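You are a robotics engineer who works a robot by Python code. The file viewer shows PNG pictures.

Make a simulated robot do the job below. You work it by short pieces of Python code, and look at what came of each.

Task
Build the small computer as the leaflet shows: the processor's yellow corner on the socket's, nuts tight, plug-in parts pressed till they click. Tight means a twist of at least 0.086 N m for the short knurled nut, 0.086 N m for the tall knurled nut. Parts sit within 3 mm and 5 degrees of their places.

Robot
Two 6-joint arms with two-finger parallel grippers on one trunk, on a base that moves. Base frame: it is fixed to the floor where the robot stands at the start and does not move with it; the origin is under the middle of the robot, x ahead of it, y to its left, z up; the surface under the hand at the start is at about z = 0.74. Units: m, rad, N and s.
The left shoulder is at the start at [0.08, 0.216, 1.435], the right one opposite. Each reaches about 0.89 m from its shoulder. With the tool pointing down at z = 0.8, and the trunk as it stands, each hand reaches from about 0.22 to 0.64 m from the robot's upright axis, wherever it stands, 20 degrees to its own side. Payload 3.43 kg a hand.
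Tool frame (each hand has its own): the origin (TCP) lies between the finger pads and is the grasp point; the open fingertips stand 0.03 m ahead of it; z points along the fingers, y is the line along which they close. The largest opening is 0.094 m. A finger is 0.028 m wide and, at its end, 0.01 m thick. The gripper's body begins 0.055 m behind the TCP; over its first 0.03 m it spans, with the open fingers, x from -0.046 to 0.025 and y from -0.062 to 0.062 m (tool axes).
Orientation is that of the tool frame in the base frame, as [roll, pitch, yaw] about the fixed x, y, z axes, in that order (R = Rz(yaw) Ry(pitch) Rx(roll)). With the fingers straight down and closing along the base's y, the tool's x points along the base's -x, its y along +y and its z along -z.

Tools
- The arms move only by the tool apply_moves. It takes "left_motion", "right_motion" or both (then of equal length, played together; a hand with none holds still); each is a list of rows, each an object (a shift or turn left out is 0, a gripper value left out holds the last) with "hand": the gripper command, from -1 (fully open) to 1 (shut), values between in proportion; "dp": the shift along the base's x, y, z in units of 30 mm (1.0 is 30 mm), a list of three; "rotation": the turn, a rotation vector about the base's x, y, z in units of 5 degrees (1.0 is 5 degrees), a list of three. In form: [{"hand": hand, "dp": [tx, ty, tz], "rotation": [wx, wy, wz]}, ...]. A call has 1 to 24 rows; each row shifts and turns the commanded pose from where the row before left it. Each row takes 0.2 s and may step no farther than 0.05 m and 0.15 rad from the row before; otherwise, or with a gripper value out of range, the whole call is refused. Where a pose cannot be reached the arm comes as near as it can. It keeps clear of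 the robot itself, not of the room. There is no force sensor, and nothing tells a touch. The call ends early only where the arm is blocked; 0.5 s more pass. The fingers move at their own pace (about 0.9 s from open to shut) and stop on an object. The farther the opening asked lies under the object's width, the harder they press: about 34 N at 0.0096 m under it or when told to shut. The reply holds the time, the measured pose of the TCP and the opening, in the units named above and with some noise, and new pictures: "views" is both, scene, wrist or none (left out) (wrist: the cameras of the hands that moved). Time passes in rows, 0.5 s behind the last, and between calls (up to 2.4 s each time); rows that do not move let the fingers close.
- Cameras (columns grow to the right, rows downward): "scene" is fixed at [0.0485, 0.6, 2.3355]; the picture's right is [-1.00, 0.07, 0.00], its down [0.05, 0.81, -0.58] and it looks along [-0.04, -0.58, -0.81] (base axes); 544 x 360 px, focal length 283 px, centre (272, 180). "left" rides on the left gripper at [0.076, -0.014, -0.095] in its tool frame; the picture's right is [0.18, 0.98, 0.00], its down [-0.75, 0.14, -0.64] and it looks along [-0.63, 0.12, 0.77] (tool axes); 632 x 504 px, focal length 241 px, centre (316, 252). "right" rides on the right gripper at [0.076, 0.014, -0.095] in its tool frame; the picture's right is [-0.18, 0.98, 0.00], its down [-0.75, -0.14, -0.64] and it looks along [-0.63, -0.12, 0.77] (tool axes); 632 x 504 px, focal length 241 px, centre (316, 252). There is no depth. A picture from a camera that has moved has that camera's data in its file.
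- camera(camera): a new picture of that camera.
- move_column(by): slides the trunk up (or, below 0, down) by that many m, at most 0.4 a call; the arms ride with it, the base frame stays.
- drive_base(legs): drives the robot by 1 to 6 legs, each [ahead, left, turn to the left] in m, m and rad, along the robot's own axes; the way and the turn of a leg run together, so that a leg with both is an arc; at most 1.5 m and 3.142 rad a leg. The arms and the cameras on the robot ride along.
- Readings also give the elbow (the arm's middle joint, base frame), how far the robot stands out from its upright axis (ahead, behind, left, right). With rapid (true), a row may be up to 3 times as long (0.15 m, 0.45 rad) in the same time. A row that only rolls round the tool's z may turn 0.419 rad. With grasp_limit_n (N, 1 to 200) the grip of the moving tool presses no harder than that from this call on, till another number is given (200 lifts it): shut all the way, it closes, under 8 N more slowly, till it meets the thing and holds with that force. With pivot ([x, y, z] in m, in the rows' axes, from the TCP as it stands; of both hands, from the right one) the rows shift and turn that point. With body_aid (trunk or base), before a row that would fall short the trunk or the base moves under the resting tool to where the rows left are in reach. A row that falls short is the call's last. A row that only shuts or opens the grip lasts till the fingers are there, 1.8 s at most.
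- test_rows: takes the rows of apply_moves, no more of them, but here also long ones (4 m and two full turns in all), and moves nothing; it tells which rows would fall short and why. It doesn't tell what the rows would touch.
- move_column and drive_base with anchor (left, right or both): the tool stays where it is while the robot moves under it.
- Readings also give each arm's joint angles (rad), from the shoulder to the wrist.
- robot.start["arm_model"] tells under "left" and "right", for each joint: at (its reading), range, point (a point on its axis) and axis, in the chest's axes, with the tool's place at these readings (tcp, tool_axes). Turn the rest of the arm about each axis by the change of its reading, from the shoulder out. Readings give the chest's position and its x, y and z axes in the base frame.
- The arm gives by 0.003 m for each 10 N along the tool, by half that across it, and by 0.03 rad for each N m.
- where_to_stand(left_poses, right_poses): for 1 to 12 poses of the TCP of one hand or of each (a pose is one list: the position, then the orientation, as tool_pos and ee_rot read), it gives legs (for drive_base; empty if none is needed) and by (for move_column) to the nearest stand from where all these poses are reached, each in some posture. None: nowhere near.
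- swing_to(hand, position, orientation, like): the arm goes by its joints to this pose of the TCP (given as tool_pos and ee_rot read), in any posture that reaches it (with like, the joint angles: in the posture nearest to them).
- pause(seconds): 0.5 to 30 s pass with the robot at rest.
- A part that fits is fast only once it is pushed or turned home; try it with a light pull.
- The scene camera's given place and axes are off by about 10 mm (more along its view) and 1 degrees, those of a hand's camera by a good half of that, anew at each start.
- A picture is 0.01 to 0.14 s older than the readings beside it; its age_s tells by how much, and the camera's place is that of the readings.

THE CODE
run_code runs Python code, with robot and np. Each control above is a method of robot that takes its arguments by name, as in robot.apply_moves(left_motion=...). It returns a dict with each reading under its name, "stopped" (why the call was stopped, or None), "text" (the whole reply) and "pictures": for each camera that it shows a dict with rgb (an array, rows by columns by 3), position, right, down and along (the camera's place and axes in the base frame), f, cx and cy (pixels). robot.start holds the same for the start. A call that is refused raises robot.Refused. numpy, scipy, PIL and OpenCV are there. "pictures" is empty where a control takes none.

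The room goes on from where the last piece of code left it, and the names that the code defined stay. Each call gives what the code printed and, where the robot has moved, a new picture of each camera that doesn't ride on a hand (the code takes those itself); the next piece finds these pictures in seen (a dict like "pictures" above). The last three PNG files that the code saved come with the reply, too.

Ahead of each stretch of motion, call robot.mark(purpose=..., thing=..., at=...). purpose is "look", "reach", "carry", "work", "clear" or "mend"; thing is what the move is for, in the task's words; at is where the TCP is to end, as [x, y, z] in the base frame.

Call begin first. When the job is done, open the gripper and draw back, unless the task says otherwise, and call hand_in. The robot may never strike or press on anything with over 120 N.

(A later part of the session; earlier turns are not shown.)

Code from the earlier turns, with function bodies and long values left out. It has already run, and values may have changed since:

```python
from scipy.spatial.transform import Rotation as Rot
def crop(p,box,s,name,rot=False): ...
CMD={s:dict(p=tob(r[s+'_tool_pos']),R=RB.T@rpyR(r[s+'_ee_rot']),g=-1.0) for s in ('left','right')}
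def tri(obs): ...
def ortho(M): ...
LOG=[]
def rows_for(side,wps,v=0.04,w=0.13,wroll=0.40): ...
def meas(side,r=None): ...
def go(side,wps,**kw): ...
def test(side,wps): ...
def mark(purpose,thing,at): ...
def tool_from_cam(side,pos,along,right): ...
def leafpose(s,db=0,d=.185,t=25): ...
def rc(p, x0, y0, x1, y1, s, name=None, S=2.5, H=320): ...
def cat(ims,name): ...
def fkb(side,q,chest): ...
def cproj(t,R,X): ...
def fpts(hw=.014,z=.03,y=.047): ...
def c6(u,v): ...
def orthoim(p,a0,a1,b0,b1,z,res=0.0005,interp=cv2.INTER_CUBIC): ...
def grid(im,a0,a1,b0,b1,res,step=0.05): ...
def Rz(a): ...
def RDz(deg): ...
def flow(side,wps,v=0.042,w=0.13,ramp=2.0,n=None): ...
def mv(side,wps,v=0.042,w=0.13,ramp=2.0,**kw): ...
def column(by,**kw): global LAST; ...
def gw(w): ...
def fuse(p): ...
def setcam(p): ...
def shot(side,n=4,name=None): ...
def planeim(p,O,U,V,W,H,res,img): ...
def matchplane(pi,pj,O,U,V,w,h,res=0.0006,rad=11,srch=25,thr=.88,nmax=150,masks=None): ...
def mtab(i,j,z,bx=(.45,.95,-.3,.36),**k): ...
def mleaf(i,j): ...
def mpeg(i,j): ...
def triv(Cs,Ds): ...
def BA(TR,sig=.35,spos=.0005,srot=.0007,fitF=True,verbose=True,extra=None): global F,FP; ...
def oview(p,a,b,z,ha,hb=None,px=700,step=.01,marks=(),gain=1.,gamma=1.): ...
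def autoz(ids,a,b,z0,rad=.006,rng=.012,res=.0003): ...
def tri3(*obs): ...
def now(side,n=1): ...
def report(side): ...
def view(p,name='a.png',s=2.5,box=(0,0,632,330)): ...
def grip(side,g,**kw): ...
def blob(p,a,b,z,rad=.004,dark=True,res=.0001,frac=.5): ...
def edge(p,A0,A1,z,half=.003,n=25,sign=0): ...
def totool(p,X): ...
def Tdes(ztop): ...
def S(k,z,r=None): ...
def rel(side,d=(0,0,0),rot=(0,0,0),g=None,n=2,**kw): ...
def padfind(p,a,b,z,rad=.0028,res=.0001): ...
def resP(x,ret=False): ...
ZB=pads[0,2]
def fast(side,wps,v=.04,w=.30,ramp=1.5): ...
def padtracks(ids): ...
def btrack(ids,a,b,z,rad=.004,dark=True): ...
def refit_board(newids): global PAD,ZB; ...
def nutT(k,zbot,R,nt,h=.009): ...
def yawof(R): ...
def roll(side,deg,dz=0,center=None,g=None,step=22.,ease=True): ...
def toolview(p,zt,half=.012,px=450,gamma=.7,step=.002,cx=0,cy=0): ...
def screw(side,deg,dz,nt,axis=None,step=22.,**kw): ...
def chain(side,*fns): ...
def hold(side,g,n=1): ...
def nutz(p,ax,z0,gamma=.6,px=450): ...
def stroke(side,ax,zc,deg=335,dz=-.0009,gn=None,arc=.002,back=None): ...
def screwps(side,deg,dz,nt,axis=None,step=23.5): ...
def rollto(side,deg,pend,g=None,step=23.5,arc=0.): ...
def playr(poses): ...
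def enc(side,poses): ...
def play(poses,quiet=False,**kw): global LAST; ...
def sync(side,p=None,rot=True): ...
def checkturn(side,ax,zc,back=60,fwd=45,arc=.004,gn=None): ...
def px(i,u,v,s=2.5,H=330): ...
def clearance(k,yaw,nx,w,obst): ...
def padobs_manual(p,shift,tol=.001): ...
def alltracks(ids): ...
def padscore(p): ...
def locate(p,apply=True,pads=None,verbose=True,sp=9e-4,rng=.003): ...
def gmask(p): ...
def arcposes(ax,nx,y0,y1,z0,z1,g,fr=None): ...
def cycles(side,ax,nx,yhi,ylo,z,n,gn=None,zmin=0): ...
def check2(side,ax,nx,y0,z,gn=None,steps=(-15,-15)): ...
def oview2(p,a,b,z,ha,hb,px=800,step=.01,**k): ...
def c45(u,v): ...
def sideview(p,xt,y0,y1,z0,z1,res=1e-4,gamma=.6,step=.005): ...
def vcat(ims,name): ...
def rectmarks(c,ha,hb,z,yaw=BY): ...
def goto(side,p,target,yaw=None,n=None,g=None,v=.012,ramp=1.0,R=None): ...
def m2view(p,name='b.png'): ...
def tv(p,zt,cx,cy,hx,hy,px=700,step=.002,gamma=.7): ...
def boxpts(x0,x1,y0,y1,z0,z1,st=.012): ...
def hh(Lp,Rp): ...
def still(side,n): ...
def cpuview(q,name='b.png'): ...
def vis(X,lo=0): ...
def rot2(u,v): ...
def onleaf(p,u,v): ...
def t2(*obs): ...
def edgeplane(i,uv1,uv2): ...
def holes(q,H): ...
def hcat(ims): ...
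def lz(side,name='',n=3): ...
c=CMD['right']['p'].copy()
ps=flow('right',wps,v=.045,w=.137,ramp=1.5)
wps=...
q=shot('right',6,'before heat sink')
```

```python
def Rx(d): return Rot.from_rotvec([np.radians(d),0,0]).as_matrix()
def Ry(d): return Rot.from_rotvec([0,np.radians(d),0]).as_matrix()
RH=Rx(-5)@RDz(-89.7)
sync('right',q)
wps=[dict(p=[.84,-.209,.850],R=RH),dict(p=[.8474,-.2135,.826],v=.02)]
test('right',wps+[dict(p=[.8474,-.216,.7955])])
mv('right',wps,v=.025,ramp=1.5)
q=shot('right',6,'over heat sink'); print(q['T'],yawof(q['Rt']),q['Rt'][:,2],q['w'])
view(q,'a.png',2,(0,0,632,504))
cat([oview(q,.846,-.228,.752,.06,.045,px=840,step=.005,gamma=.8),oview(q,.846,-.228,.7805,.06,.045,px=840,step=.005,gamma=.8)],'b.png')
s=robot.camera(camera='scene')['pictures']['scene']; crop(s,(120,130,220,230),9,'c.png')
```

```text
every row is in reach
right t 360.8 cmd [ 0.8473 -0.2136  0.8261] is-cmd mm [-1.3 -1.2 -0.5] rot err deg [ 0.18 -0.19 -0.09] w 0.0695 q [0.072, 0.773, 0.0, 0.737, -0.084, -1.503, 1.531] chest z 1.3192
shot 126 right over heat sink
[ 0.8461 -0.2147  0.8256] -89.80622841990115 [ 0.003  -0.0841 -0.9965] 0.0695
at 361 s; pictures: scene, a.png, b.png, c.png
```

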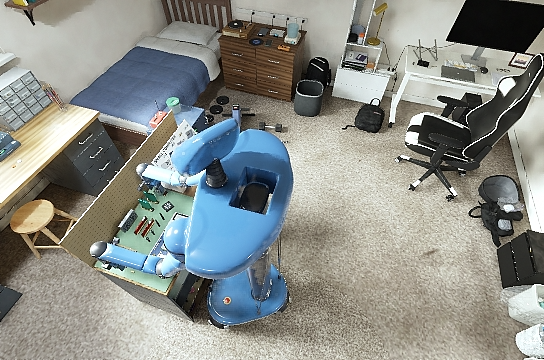

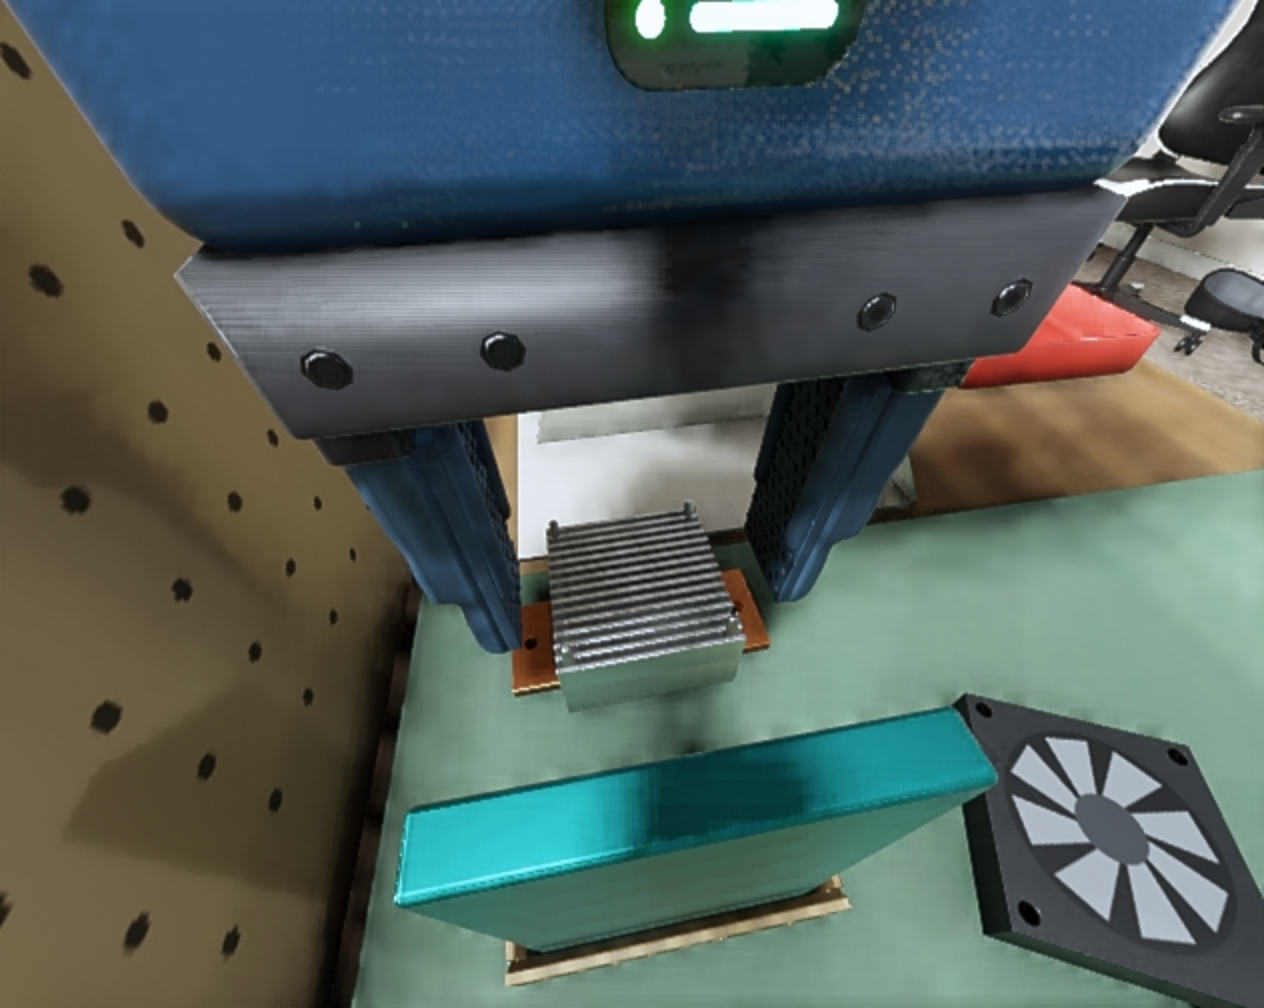

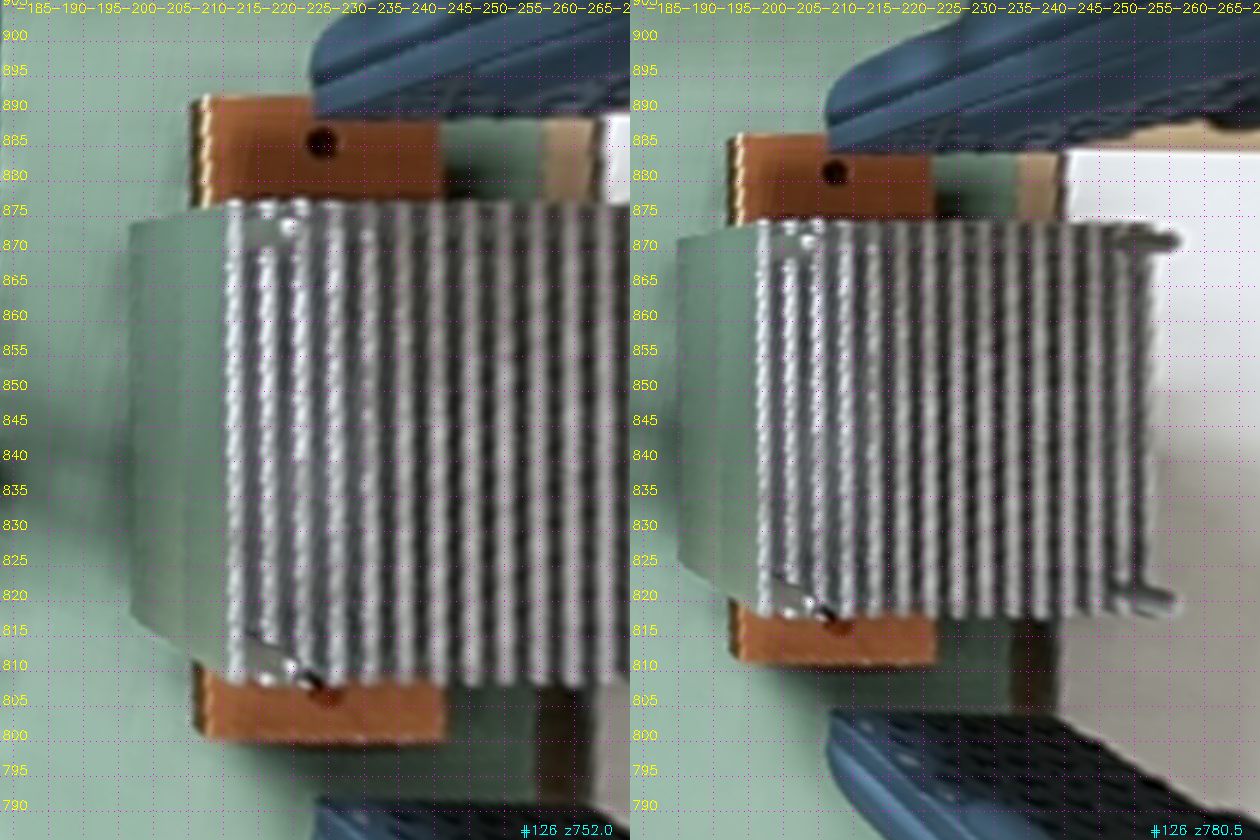

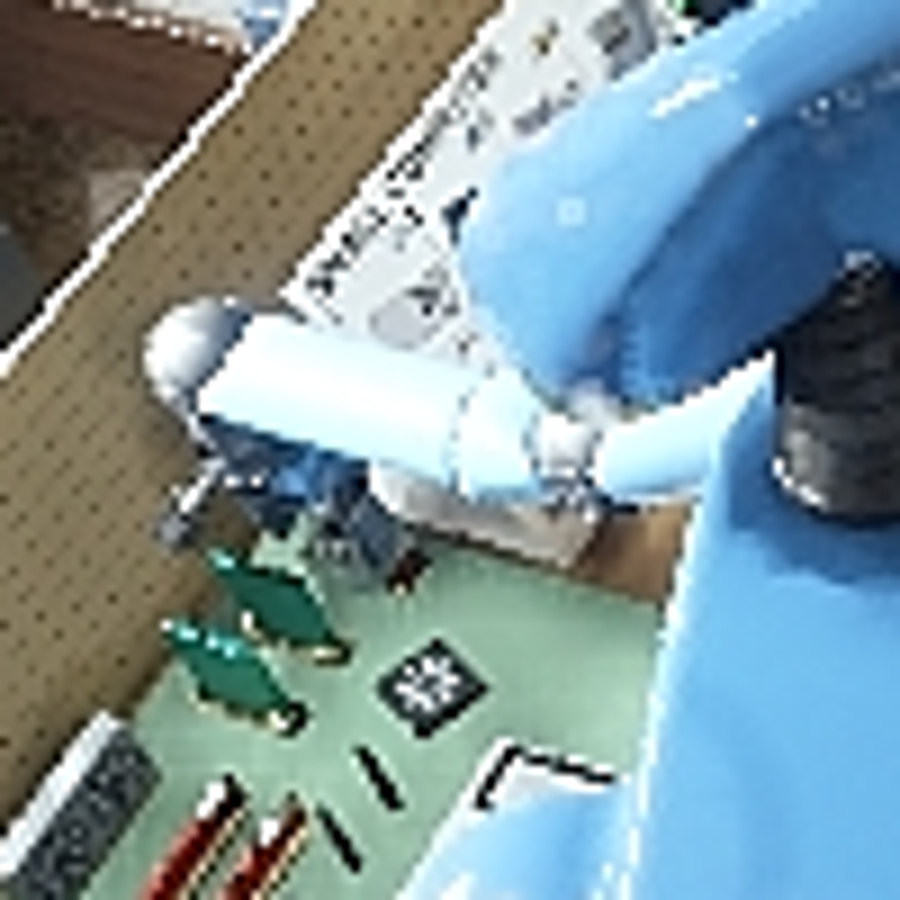

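```python
RH=Rx(-5)@RDz(-89.9)
goto('right',q,[.8462,-.2172,.7958],R=RH,g=gw(.064),v=.012)
q0=shot('right',6,'heat sink pre-grip'); print(q0['T'],yawof(q0['Rt']),q0['Rt'][:,2],q0['w'])
cat([oview(q0,.846,-.228,.752,.06,.045,px=840,step=.005,gamma=.8),oview(q0,.846,-.228,.7805,.06,.045,px=840,step=.005,gamma=.8)],'b.png')
view(q0,'a.png',2,(0,0,632,504))
```

```text
right t 361.8 cmd [ 0.8474 -0.2162  0.7964] is-cmd mm [-2.  -0.5 -0.8] rot err deg [-0.12 -0.37 -0.09] w 0.0638 q [0.072, 0.813, 0.0, 0.564, -0.094, -1.37, 1.545] chest z 1.3192
shot 127 right heat sink pre-grip
[ 0.8451 -0.2168  0.7956] -89.87866060877532 [ 0.0041 -0.0915 -0.9958] 0.0638
at 362 s; pictures: scene, b.png, a.png
```

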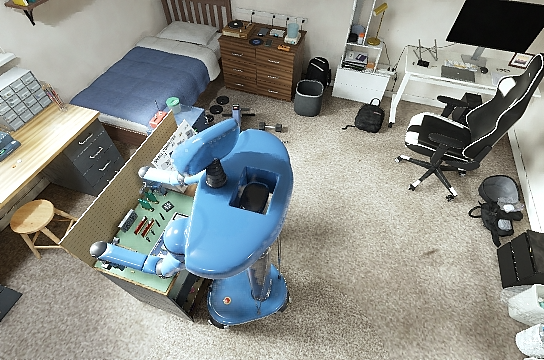

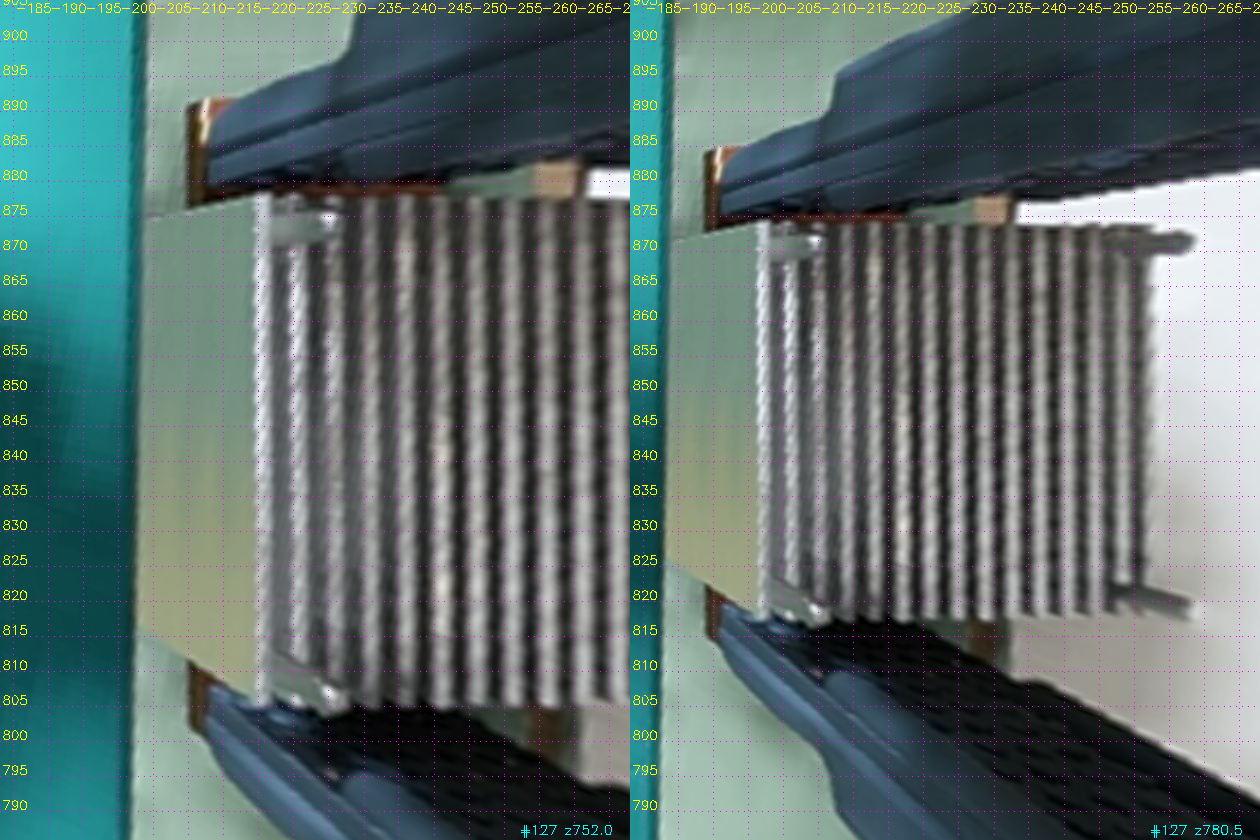

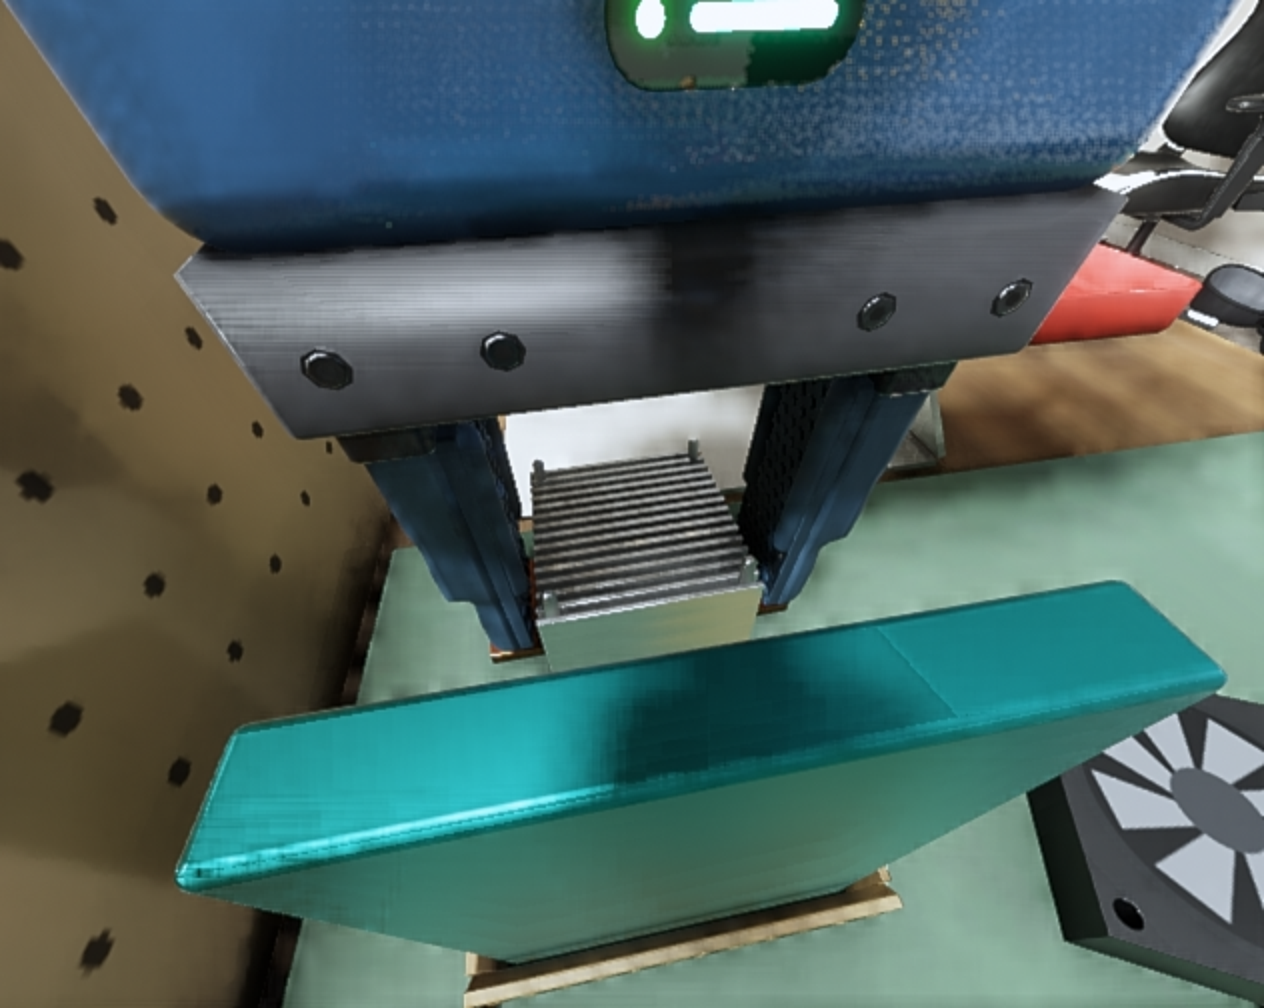

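```python
grip('right',gw(.044))
q=shot('right',8,'heat sink gripped'); print(q['T'],yawof(q['Rt']),q['Rt'][:,2],q['w'])
cat([oview(q,.846,-.228,.752,.06,.045,px=840,step=.005,gamma=.8),oview(q,.846,-.228,.7805,.06,.045,px=840,step=.005,gamma=.8)],'b.png')
print(vis([.6076,.0735,.783],60)); print(vis([.6092,.1535,.783],30))
vcat([hcat([oview(LOG[i],.6076,.075,.784,.008,.008,px=230,step=.002,gamma=.9) for i in (104,95,114,74,70,75)]),
      hcat([oview(LOG[i],.6092,.1535,.784,.008,.008,px=230,step=.002,gamma=.9) for i in (104,95,102,35,70,75)])],'a.png')
```

```text
right t 362.6 cmd [ 0.8474 -0.2162  0.7964] is-cmd mm [-1.6 -0.4 -1. ] rot err deg [-0.12 -0.38 -0.02] w 0.0554 q [0.072, 0.817, 0.0, 0.555, -0.094, -1.365, 1.545] chest z 1.3192
shot 128 right heat sink gripped
[ 0.8456 -0.2168  0.7955] -89.82664198248793 [ 0.0042 -0.0915 -0.9958] 0.0554
[(76, 'r', 110), (98, 'l', 111), (99, 'l', 111), (100, 'l', 111), (101, 'l', 111), (75, 'r', 112), (97, 'l', 112), (70, 'r', 113), (103, 'l', 113), (107, 'r', 113)]
[(34, 'l', 116), (35, 'l', 132), (105, 'r', 153), (106, 'r', 154), (107, 'r', 154), (109, 'r', 154), (110, 'r', 154), (97, 'l', 155), (98, 'l', 155), (99, 'l', 155)]
at 363 s; pictures: scene, b.png, a.png
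```

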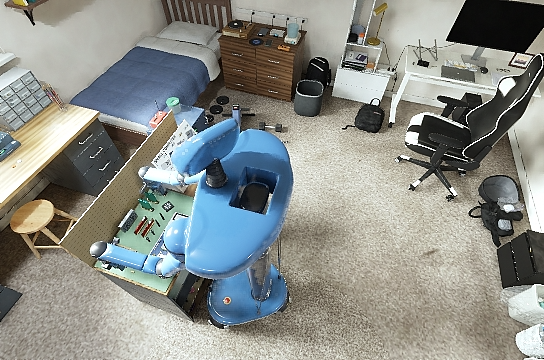

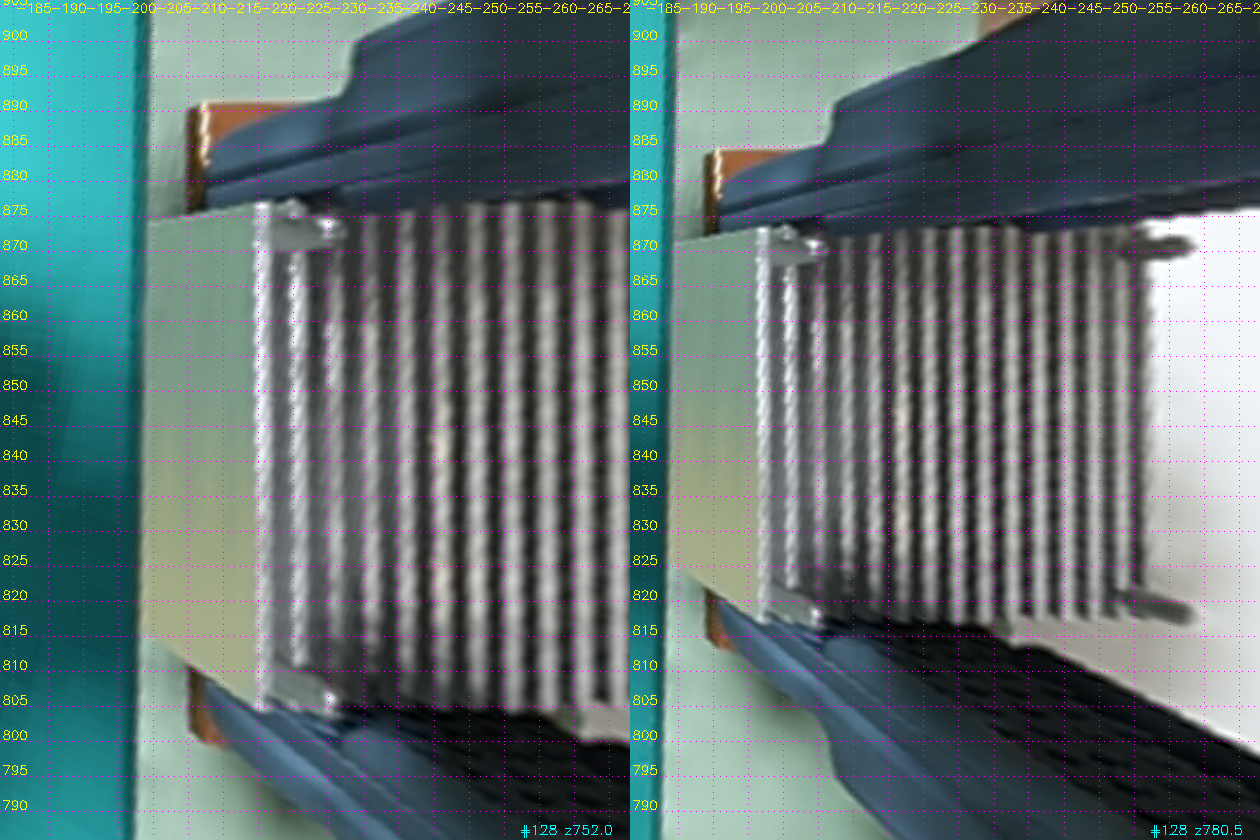

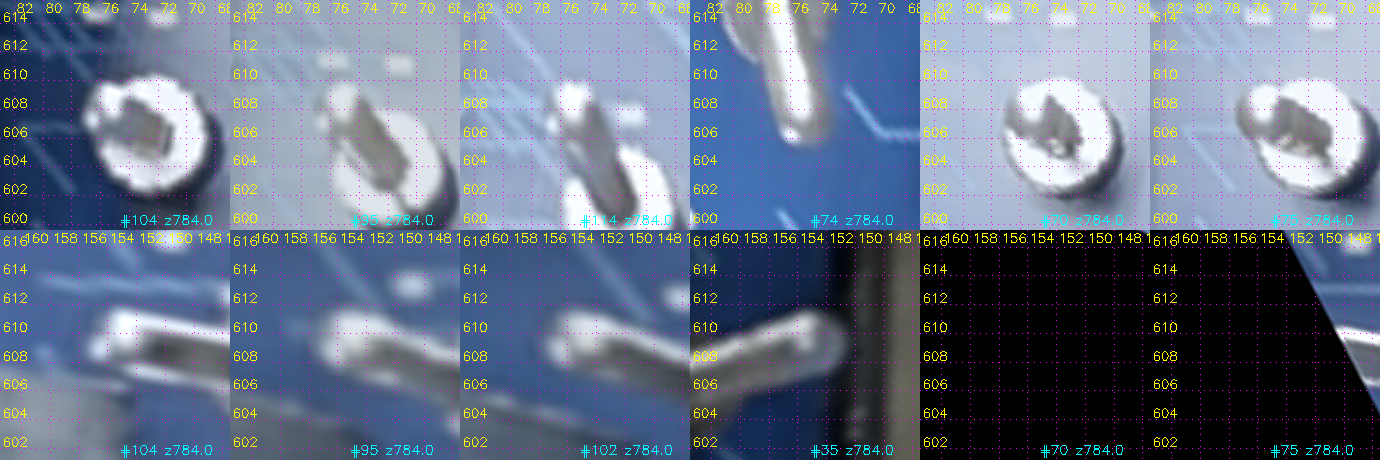

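```python
def studview(i,S,zc=.7713,zt=.7848,px=330):
    return oview(LOG[i],S[0],S[1],.776,.013,.013,px=px,step=0,gamma=1.0,marks=[(S[0],S[1],zc,.0045),(S[0],S[1],zt,.002),(S[0],S[1],ZB,.0045)])
S1=(.6076,.0752); S2=(.6092,.1537)
vcat([hcat([studview(i,S1) for i in (70,74,95,110)]),hcat([studview(i,S1) for i in (35,53,114,72)]),hcat([studview(i,S2) for i in (104,35,102,110)])],'a.png')
```

```text
at 363 s; pictures: a.png
```

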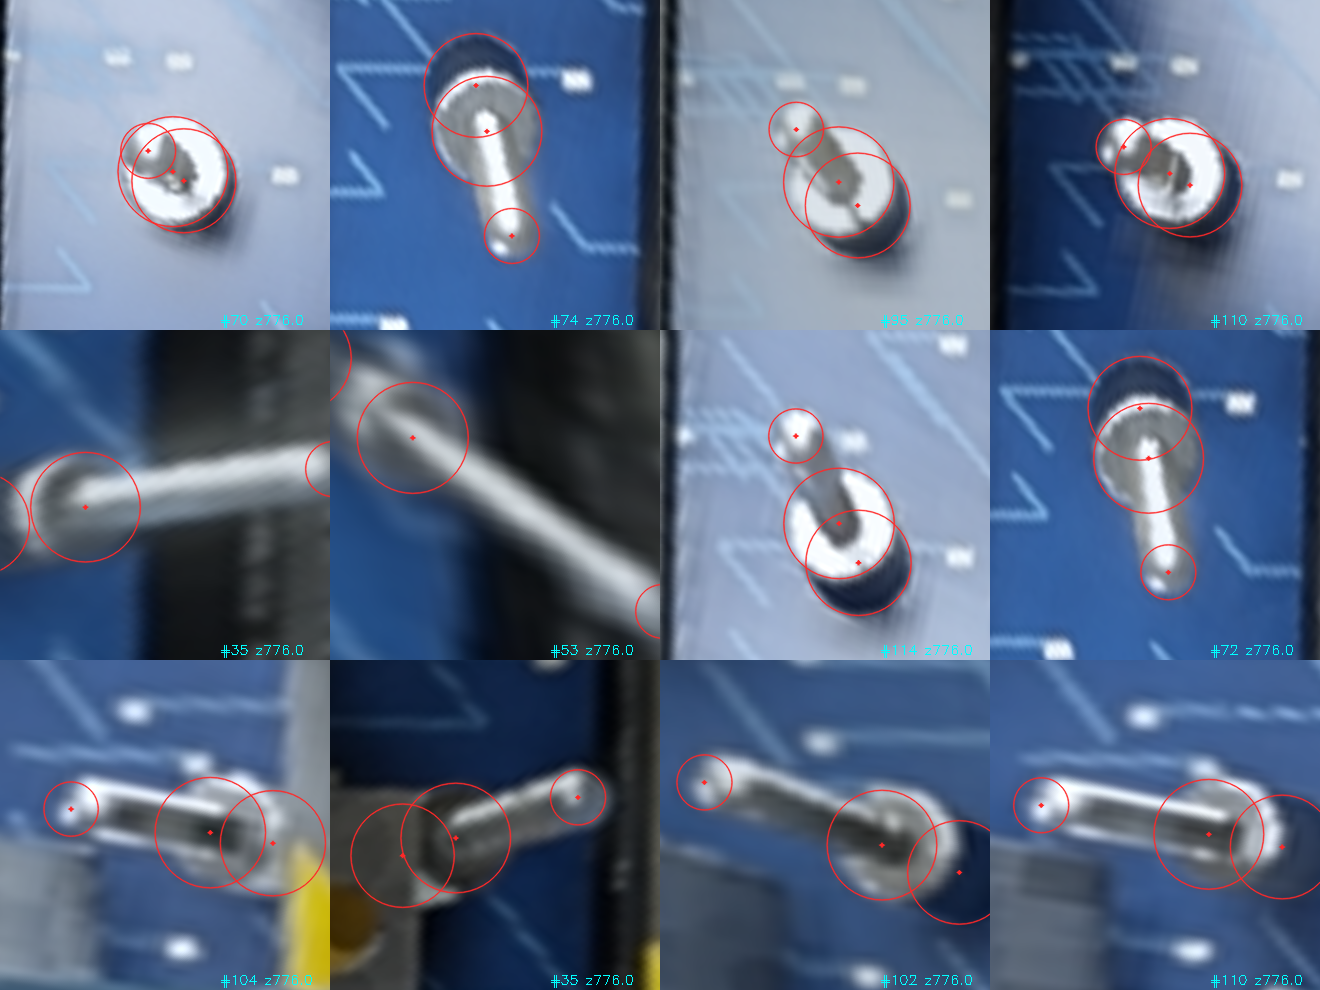

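```python
HS=np.array([[.6076,.0752],[.6093,.1535]])
qHS=q; Hc=totool(q,[.84525,-.22915,.7477]); Rp=q['Rt'].copy()
HSH=[totool(q,[.84525+s*.03915,-.22915+s*.0001,.7477]) for s in (-1,1)]
def hs_pose(c,yaw):
    R=Rz(np.radians(yaw-.12))@Rp; return np.array(c)-R@Hc,R
sync('right',q)
def W(c,yaw,**k): p,R=hs_pose(c,yaw); return dict(p=p,R=R,**k)
wps=[W([.844,-.228,.772],0.1,v=.018),W([.75,-.215,.797],8),W([.65,-.13,.799],35),W([.61,.04,.799],76),W([.60845,.11435,.795],88.8,v=.03)]
test('right',wps)
ps=flow('right',wps,v=.04,w=.137,ramp=2); print(len(ps),hh(still('left',1),ps).min())
print(Hc,hs_pose([.60845,.11435,.7713],88.8)[0])
```

```text
every row is in reach
17 70.0
[-0.008  -0.0005  0.0487] [0.5961 0.1149 0.8191]
at 363 s; pictures: scene
```

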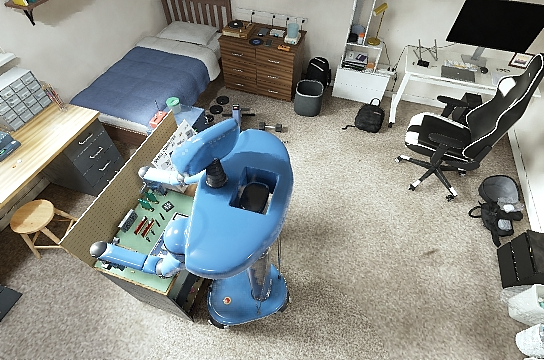

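```python
mark('carry','heat sink',[.5961,.1149,.8191])
play({'right':ps})
q=shot('right',6,'heat sink over studs'); locate(q); print(q['T'],yawof(q['Rt']),q['Rt'][:,2],q['w'])
for h,pn in zip(holes(q,HSH),HS): print('hole-stud',((h[:2]-pn)*1e3).round(2),h[2])
view(q,'a.png',2,(0,0,632,504))
cat([tv(l,.0165,-.005,0,.04,.05,px=700,step=.005) for l in (qHS,q)],'b.png')
```

```text
right t 366.5 cmd [0.596  0.1151 0.8429] is-cmd mm [0.3 0.2 1. ] rot err deg [-0.11 -0.08  0.09] w 0.0554 q [-0.695, 0.243, 0.0, 1.669, -0.065, -1.841, 0.724] chest z 1.3192
shot 129 right heat sink over studs
locate 129 14 pads; med px 0.14 shift mm [-0.19  0.21  0.67] deg [ 0.01  0.   -0.01]
[0.5964 0.1154 0.8442] -1.0410463585490108 [ 0.0923 -0.0001 -0.9957] 0.0554
hole-stud [0.44 0.34] 0.7965557094637815
hole-stud [0.21 0.32] 0.7963718270581668
at 366 s; pictures: scene, a.png, b.png
```

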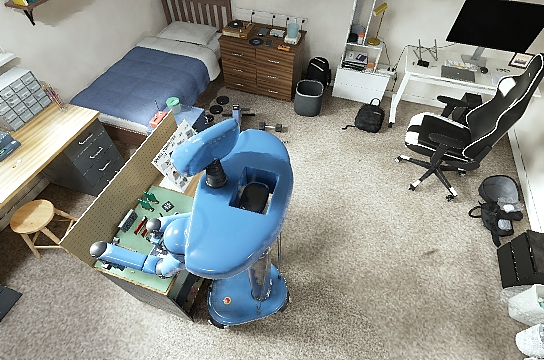

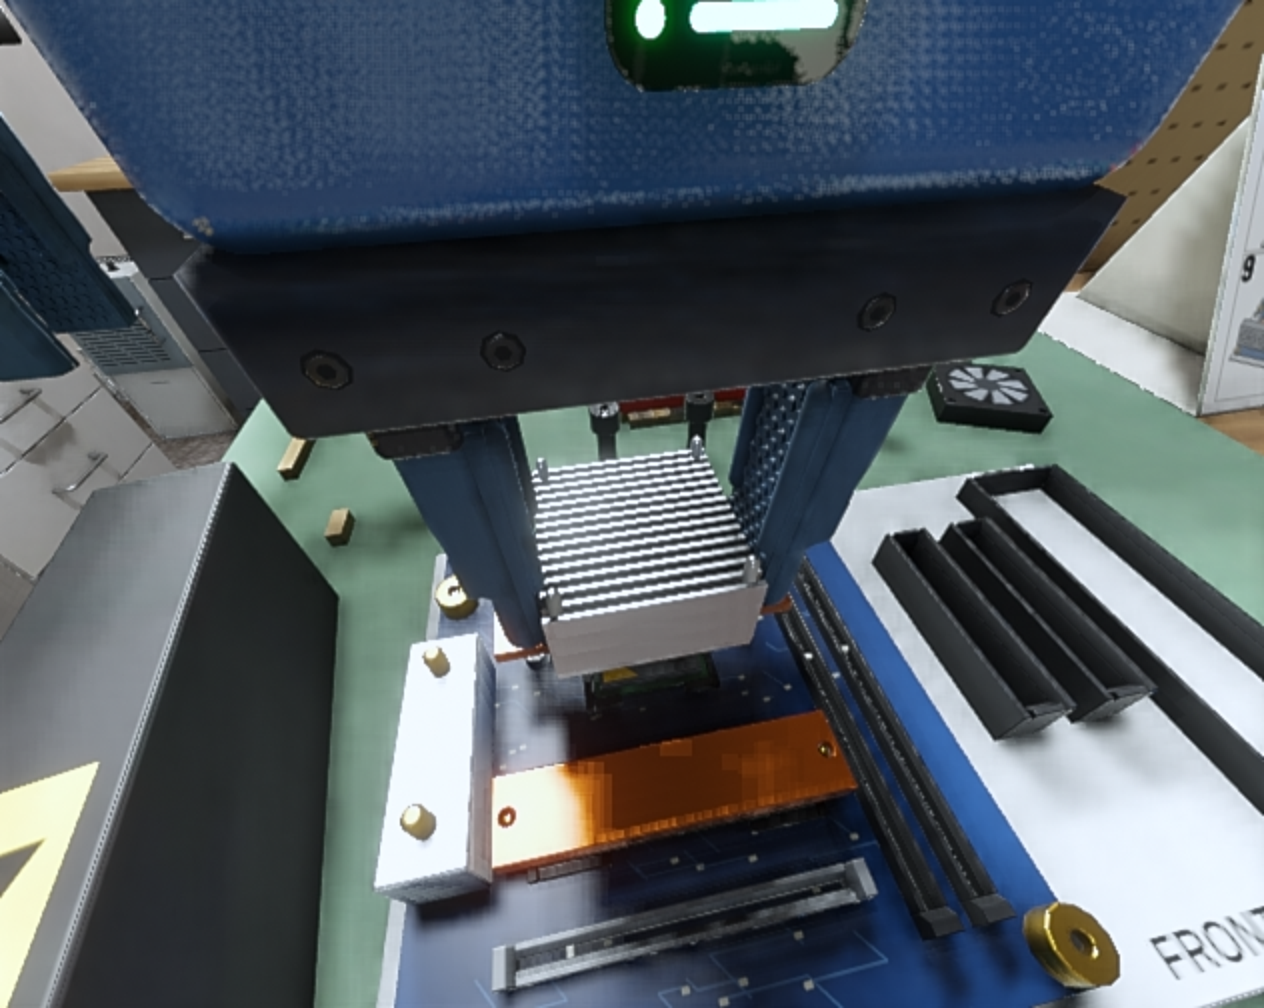

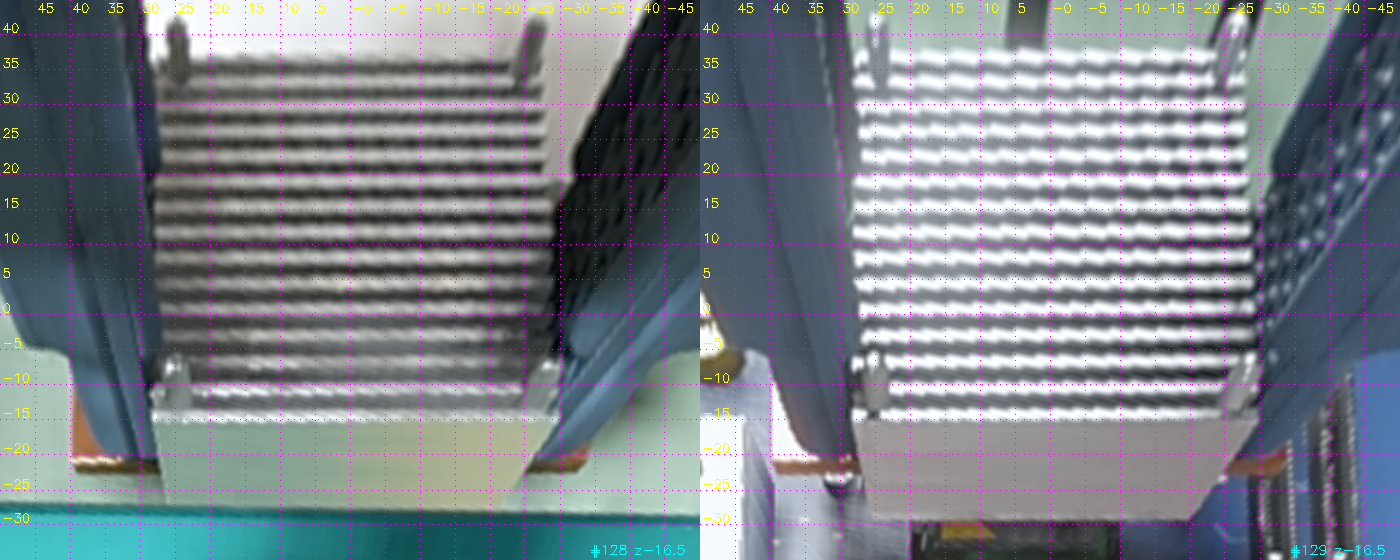

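```python
def hsrep(q):
    for h,pn in zip(holes(q,HSH),HS): print('   hole-stud',((h[:2]-pn)*1e3).round(2),'%.1f'%(h[2]*1e3))
rel('right',(-.3,-.3,-9.6),n=3,quiet=True); q=lz('right',n=6); hsrep(q)
```

```text
shot 130 right 
   located [596.24 115.24 833.94] cmd [595.8 114.7 833.3] dz 0.7 tilt [0.0923 0.0003] yaw -1.10 w 0.0554
   hole-stud [0.27 0.23] 786.3
   hole-stud [0.13 0.21] 786.1
at 367 s; pictures: scene
```

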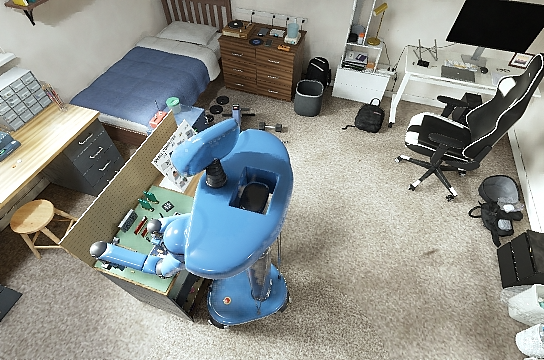

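```python
rel('right',(0,0,-4.2),n=2,quiet=True); q=lz('right',n=6); hsrep(q)
cat([tv(l,.0165,-.005,0,.04,.05,px=700,step=.005) for l in (LOG[129],q)],'b.png')
```

```text
shot 131 right 
   located [596.13 114.93 829.11] cmd [595.8 114.7 829.1] dz 0.1 tilt [0.0917 0.0007] yaw -1.11 w 0.0554
   hole-stud [ 0.14 -0.06] 781.4
   hole-stud [-0.   -0.08] 781.3
at 368 s; pictures: scene, b.png
```

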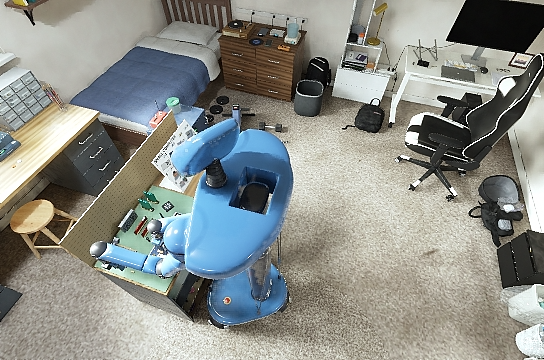

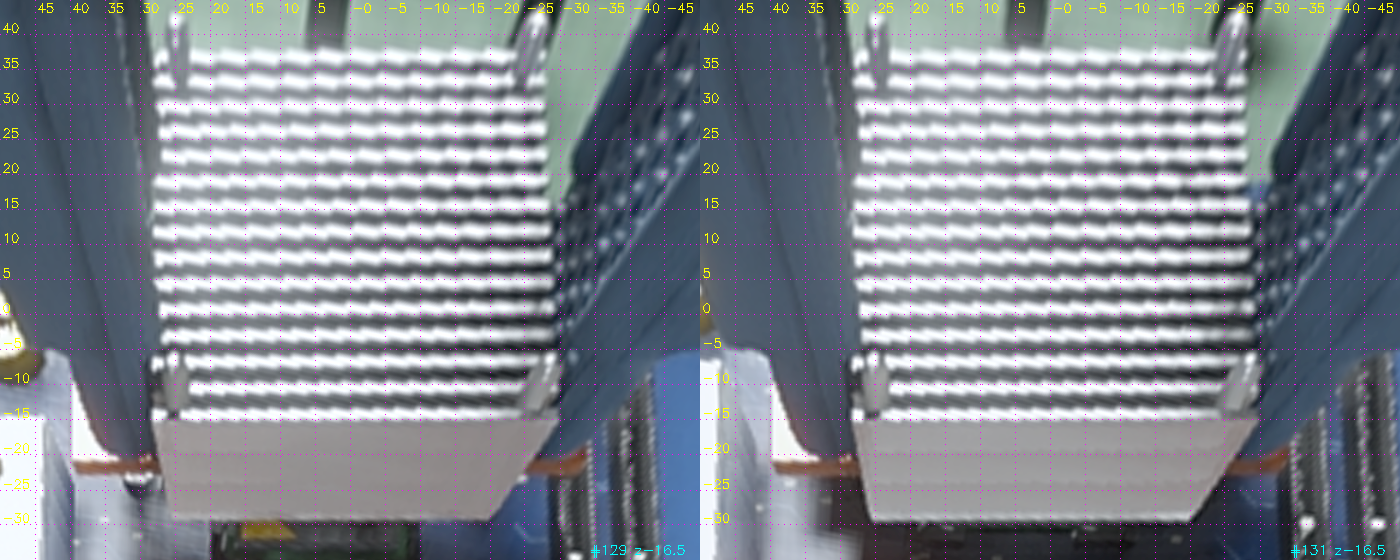

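```python
c=CMD['right']['p'].copy()
go('right',[dict(p=c+[0,0,-.009],n=3),dict(p=c+[0,0,-.0141],n=3)],quiet=True); q=lz('right',n=6); hsrep(q)
cat([tv(l,.0165,-.005,0,.04,.05,px=700,step=.005) for l in (LOG[131],q)],'b.png')
```

```text
shot 132 right 
   located [596.31 114.68 818.86] cmd [595.8 114.7 815. ] dz 3.9 tilt [0.0943 0.0014] yaw -1.11 w 0.0554
   hole-stud [ 0.44 -0.28] 771.2
   hole-stud [ 0.3  -0.29] 771.1
at 370 s; pictures: scene, b.png
```

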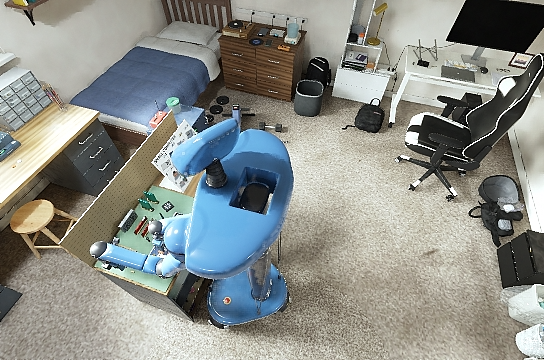

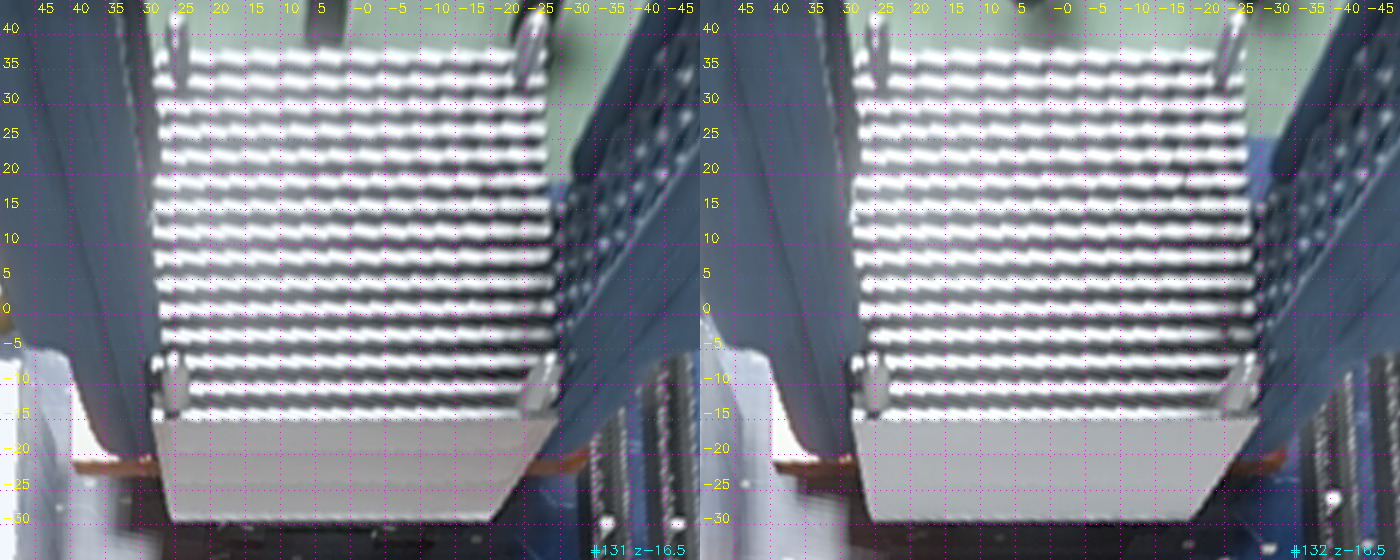

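```python
c=CMD['right']['p'].copy()
mark('clear','heat sink',[.596,.115,.85])
go('right',[dict(p=c+[0,0,.0033],n=1)],quiet=True)
grip('right',gw(.062),quiet=True)
wps=[dict(p=[c[0]-.001,c[1],.850],v=.022),dict(p=[.66,.085,.862],R=RDz(40),g=gw(.035)),dict(p=[.715,.06,.852],R=RDz(82),g=gw(.024)),dict(p=[.7215,.058,.836],R=RDz(90),v=.02)]
test('right',wps); ps=flow('right',wps,v=.04,w=.137,ramp=1.5); print(len(ps),hh(still('left',1),ps).min())
mark('reach','tall knurled nut',[.7215,.058,.815])
play({'right':ps})
q=shot('right',6,'over tall nut B'); locate(q); print(q['T'],yawof(q['Rt']),q['Rt'][:,2],q['w'])
view(q,'a.png',2,(0,0,632,504))
cat([oview(q,.7215,.058,.7943,.015,.015,px=450,step=.002,gamma=.7),oview(q,.7215,.058,.748,.015,.015,px=450,step=.002,gamma=.7),oview(q,.722,.108,.7943,.015,.015,px=450,step=.002,gamma=.7)],'b.png')
```

```text
every row is in reach
15 59.0
right t 374.7 cmd [0.7216 0.0581 0.836 ] is-cmd mm [ 1.6 -0.3  1.5] rot err deg [ 0.12 -0.02  0.16] w 0.0237 q [-0.424, 0.497, 0.0, 1.264, 0.002, -1.759, -1.119] chest z 1.3192
shot 133 right over tall nut B
locate 133 13 pads; med px 0.06 shift mm [-0.49 -0.28  0.25] deg [0.01 0.01 0.01]
[0.7225 0.0575 0.8376] 90.15027607932524 [ 0.0004  0.0024 -1.    ] 0.0237
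at 375 s; pictures: scene, a.png, b.png
```

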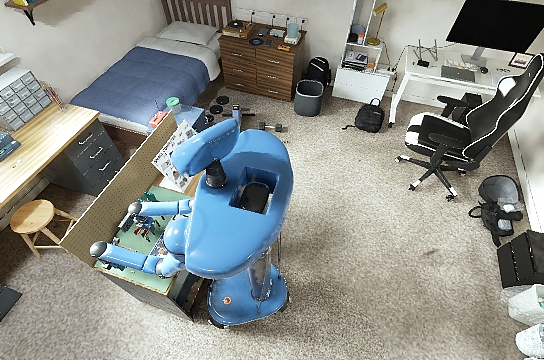

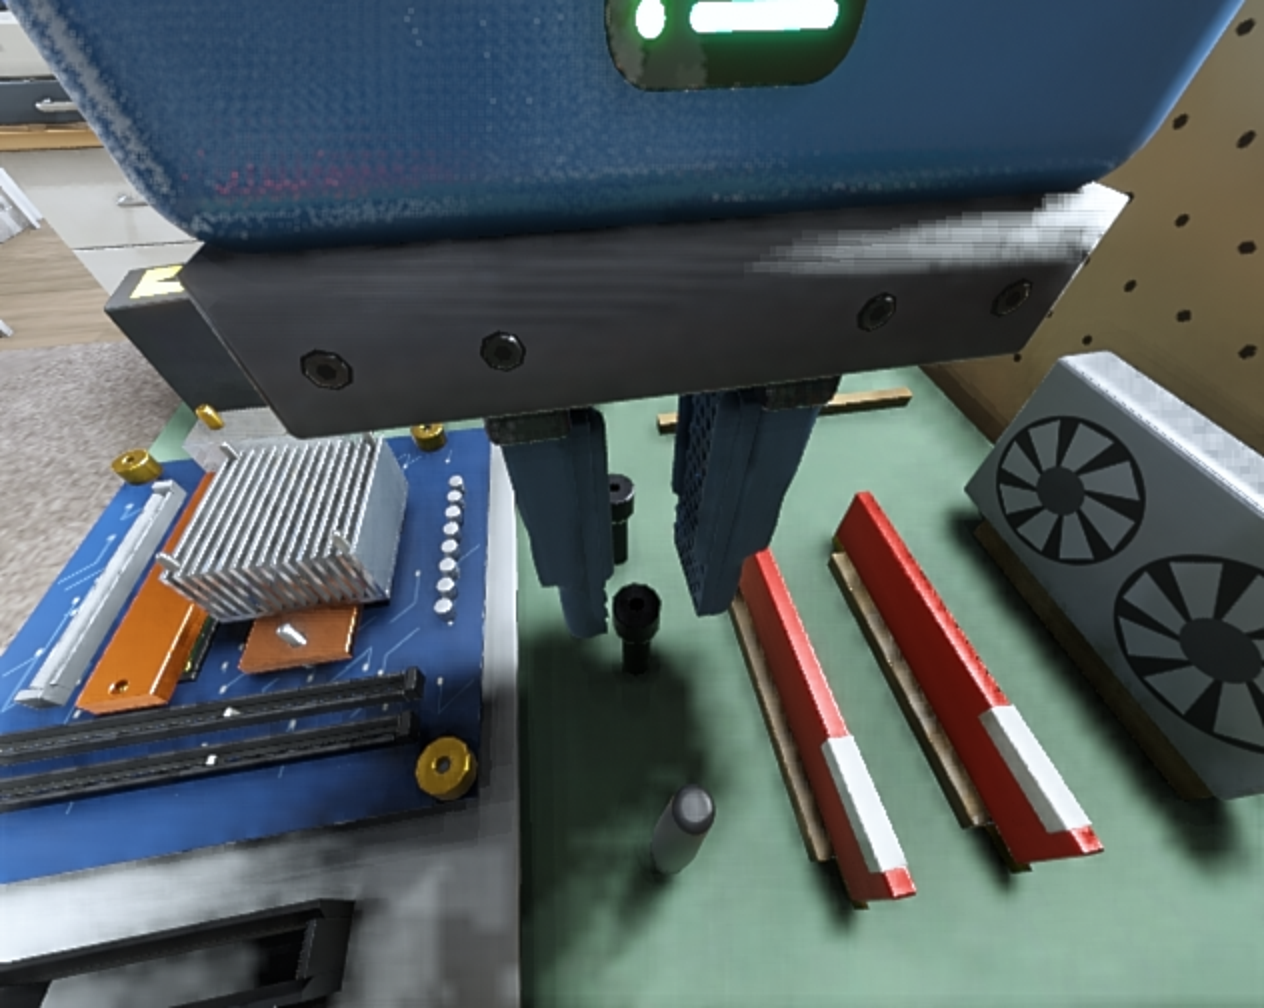

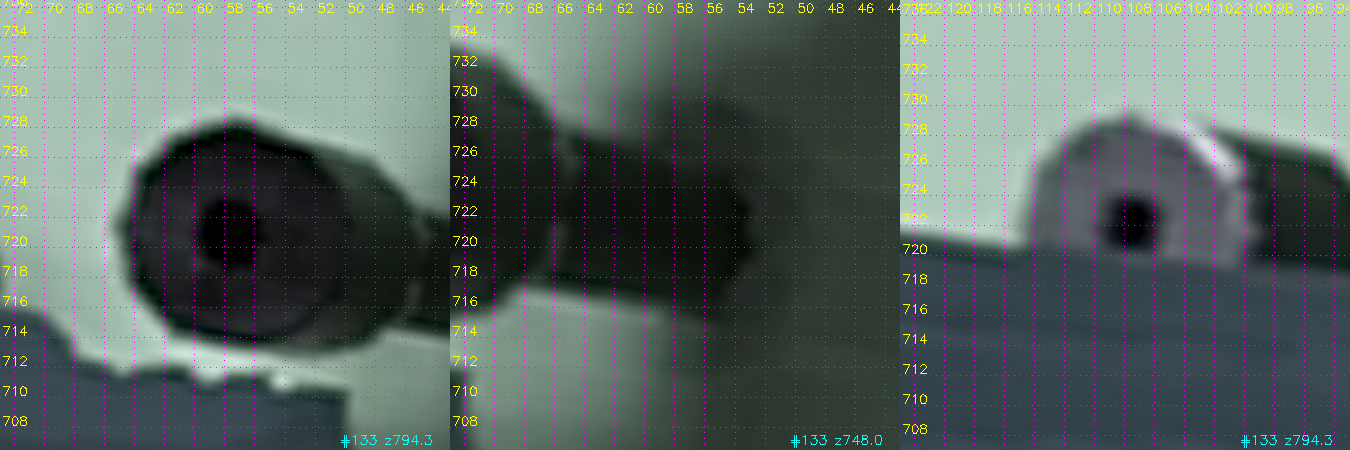

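```python
goto('right',q,[.7210,.0576,.8150],105,g=gw(.020),v=.012)
q=lz('right',n=6)
cat([oview(q,.7215,.058,.7943,.015,.015,px=450,step=.002,gamma=.6),tv(q,q['T'][2]-.7943,0,0,.015,.015,px=450,gamma=.6)],'b.png')
```

```text
right t 375.8 cmd [0.72   0.0581 0.8135] is-cmd mm [ 0.9 -0.4  0.5] rot err deg [-0.18  0.04 -0.  ] w 0.0207 q [-0.428, 0.489, 0.0, 1.203, -0.005, -1.693, -1.372] chest z 1.3192
shot 134 right 
   located [720.2   57.43 813.51] cmd [720.   58.1 813.5] dz 0.1 tilt [-0.001  -0.0055] yaw 104.86 w 0.0207
at 376 s; pictures: scene, b.png
```

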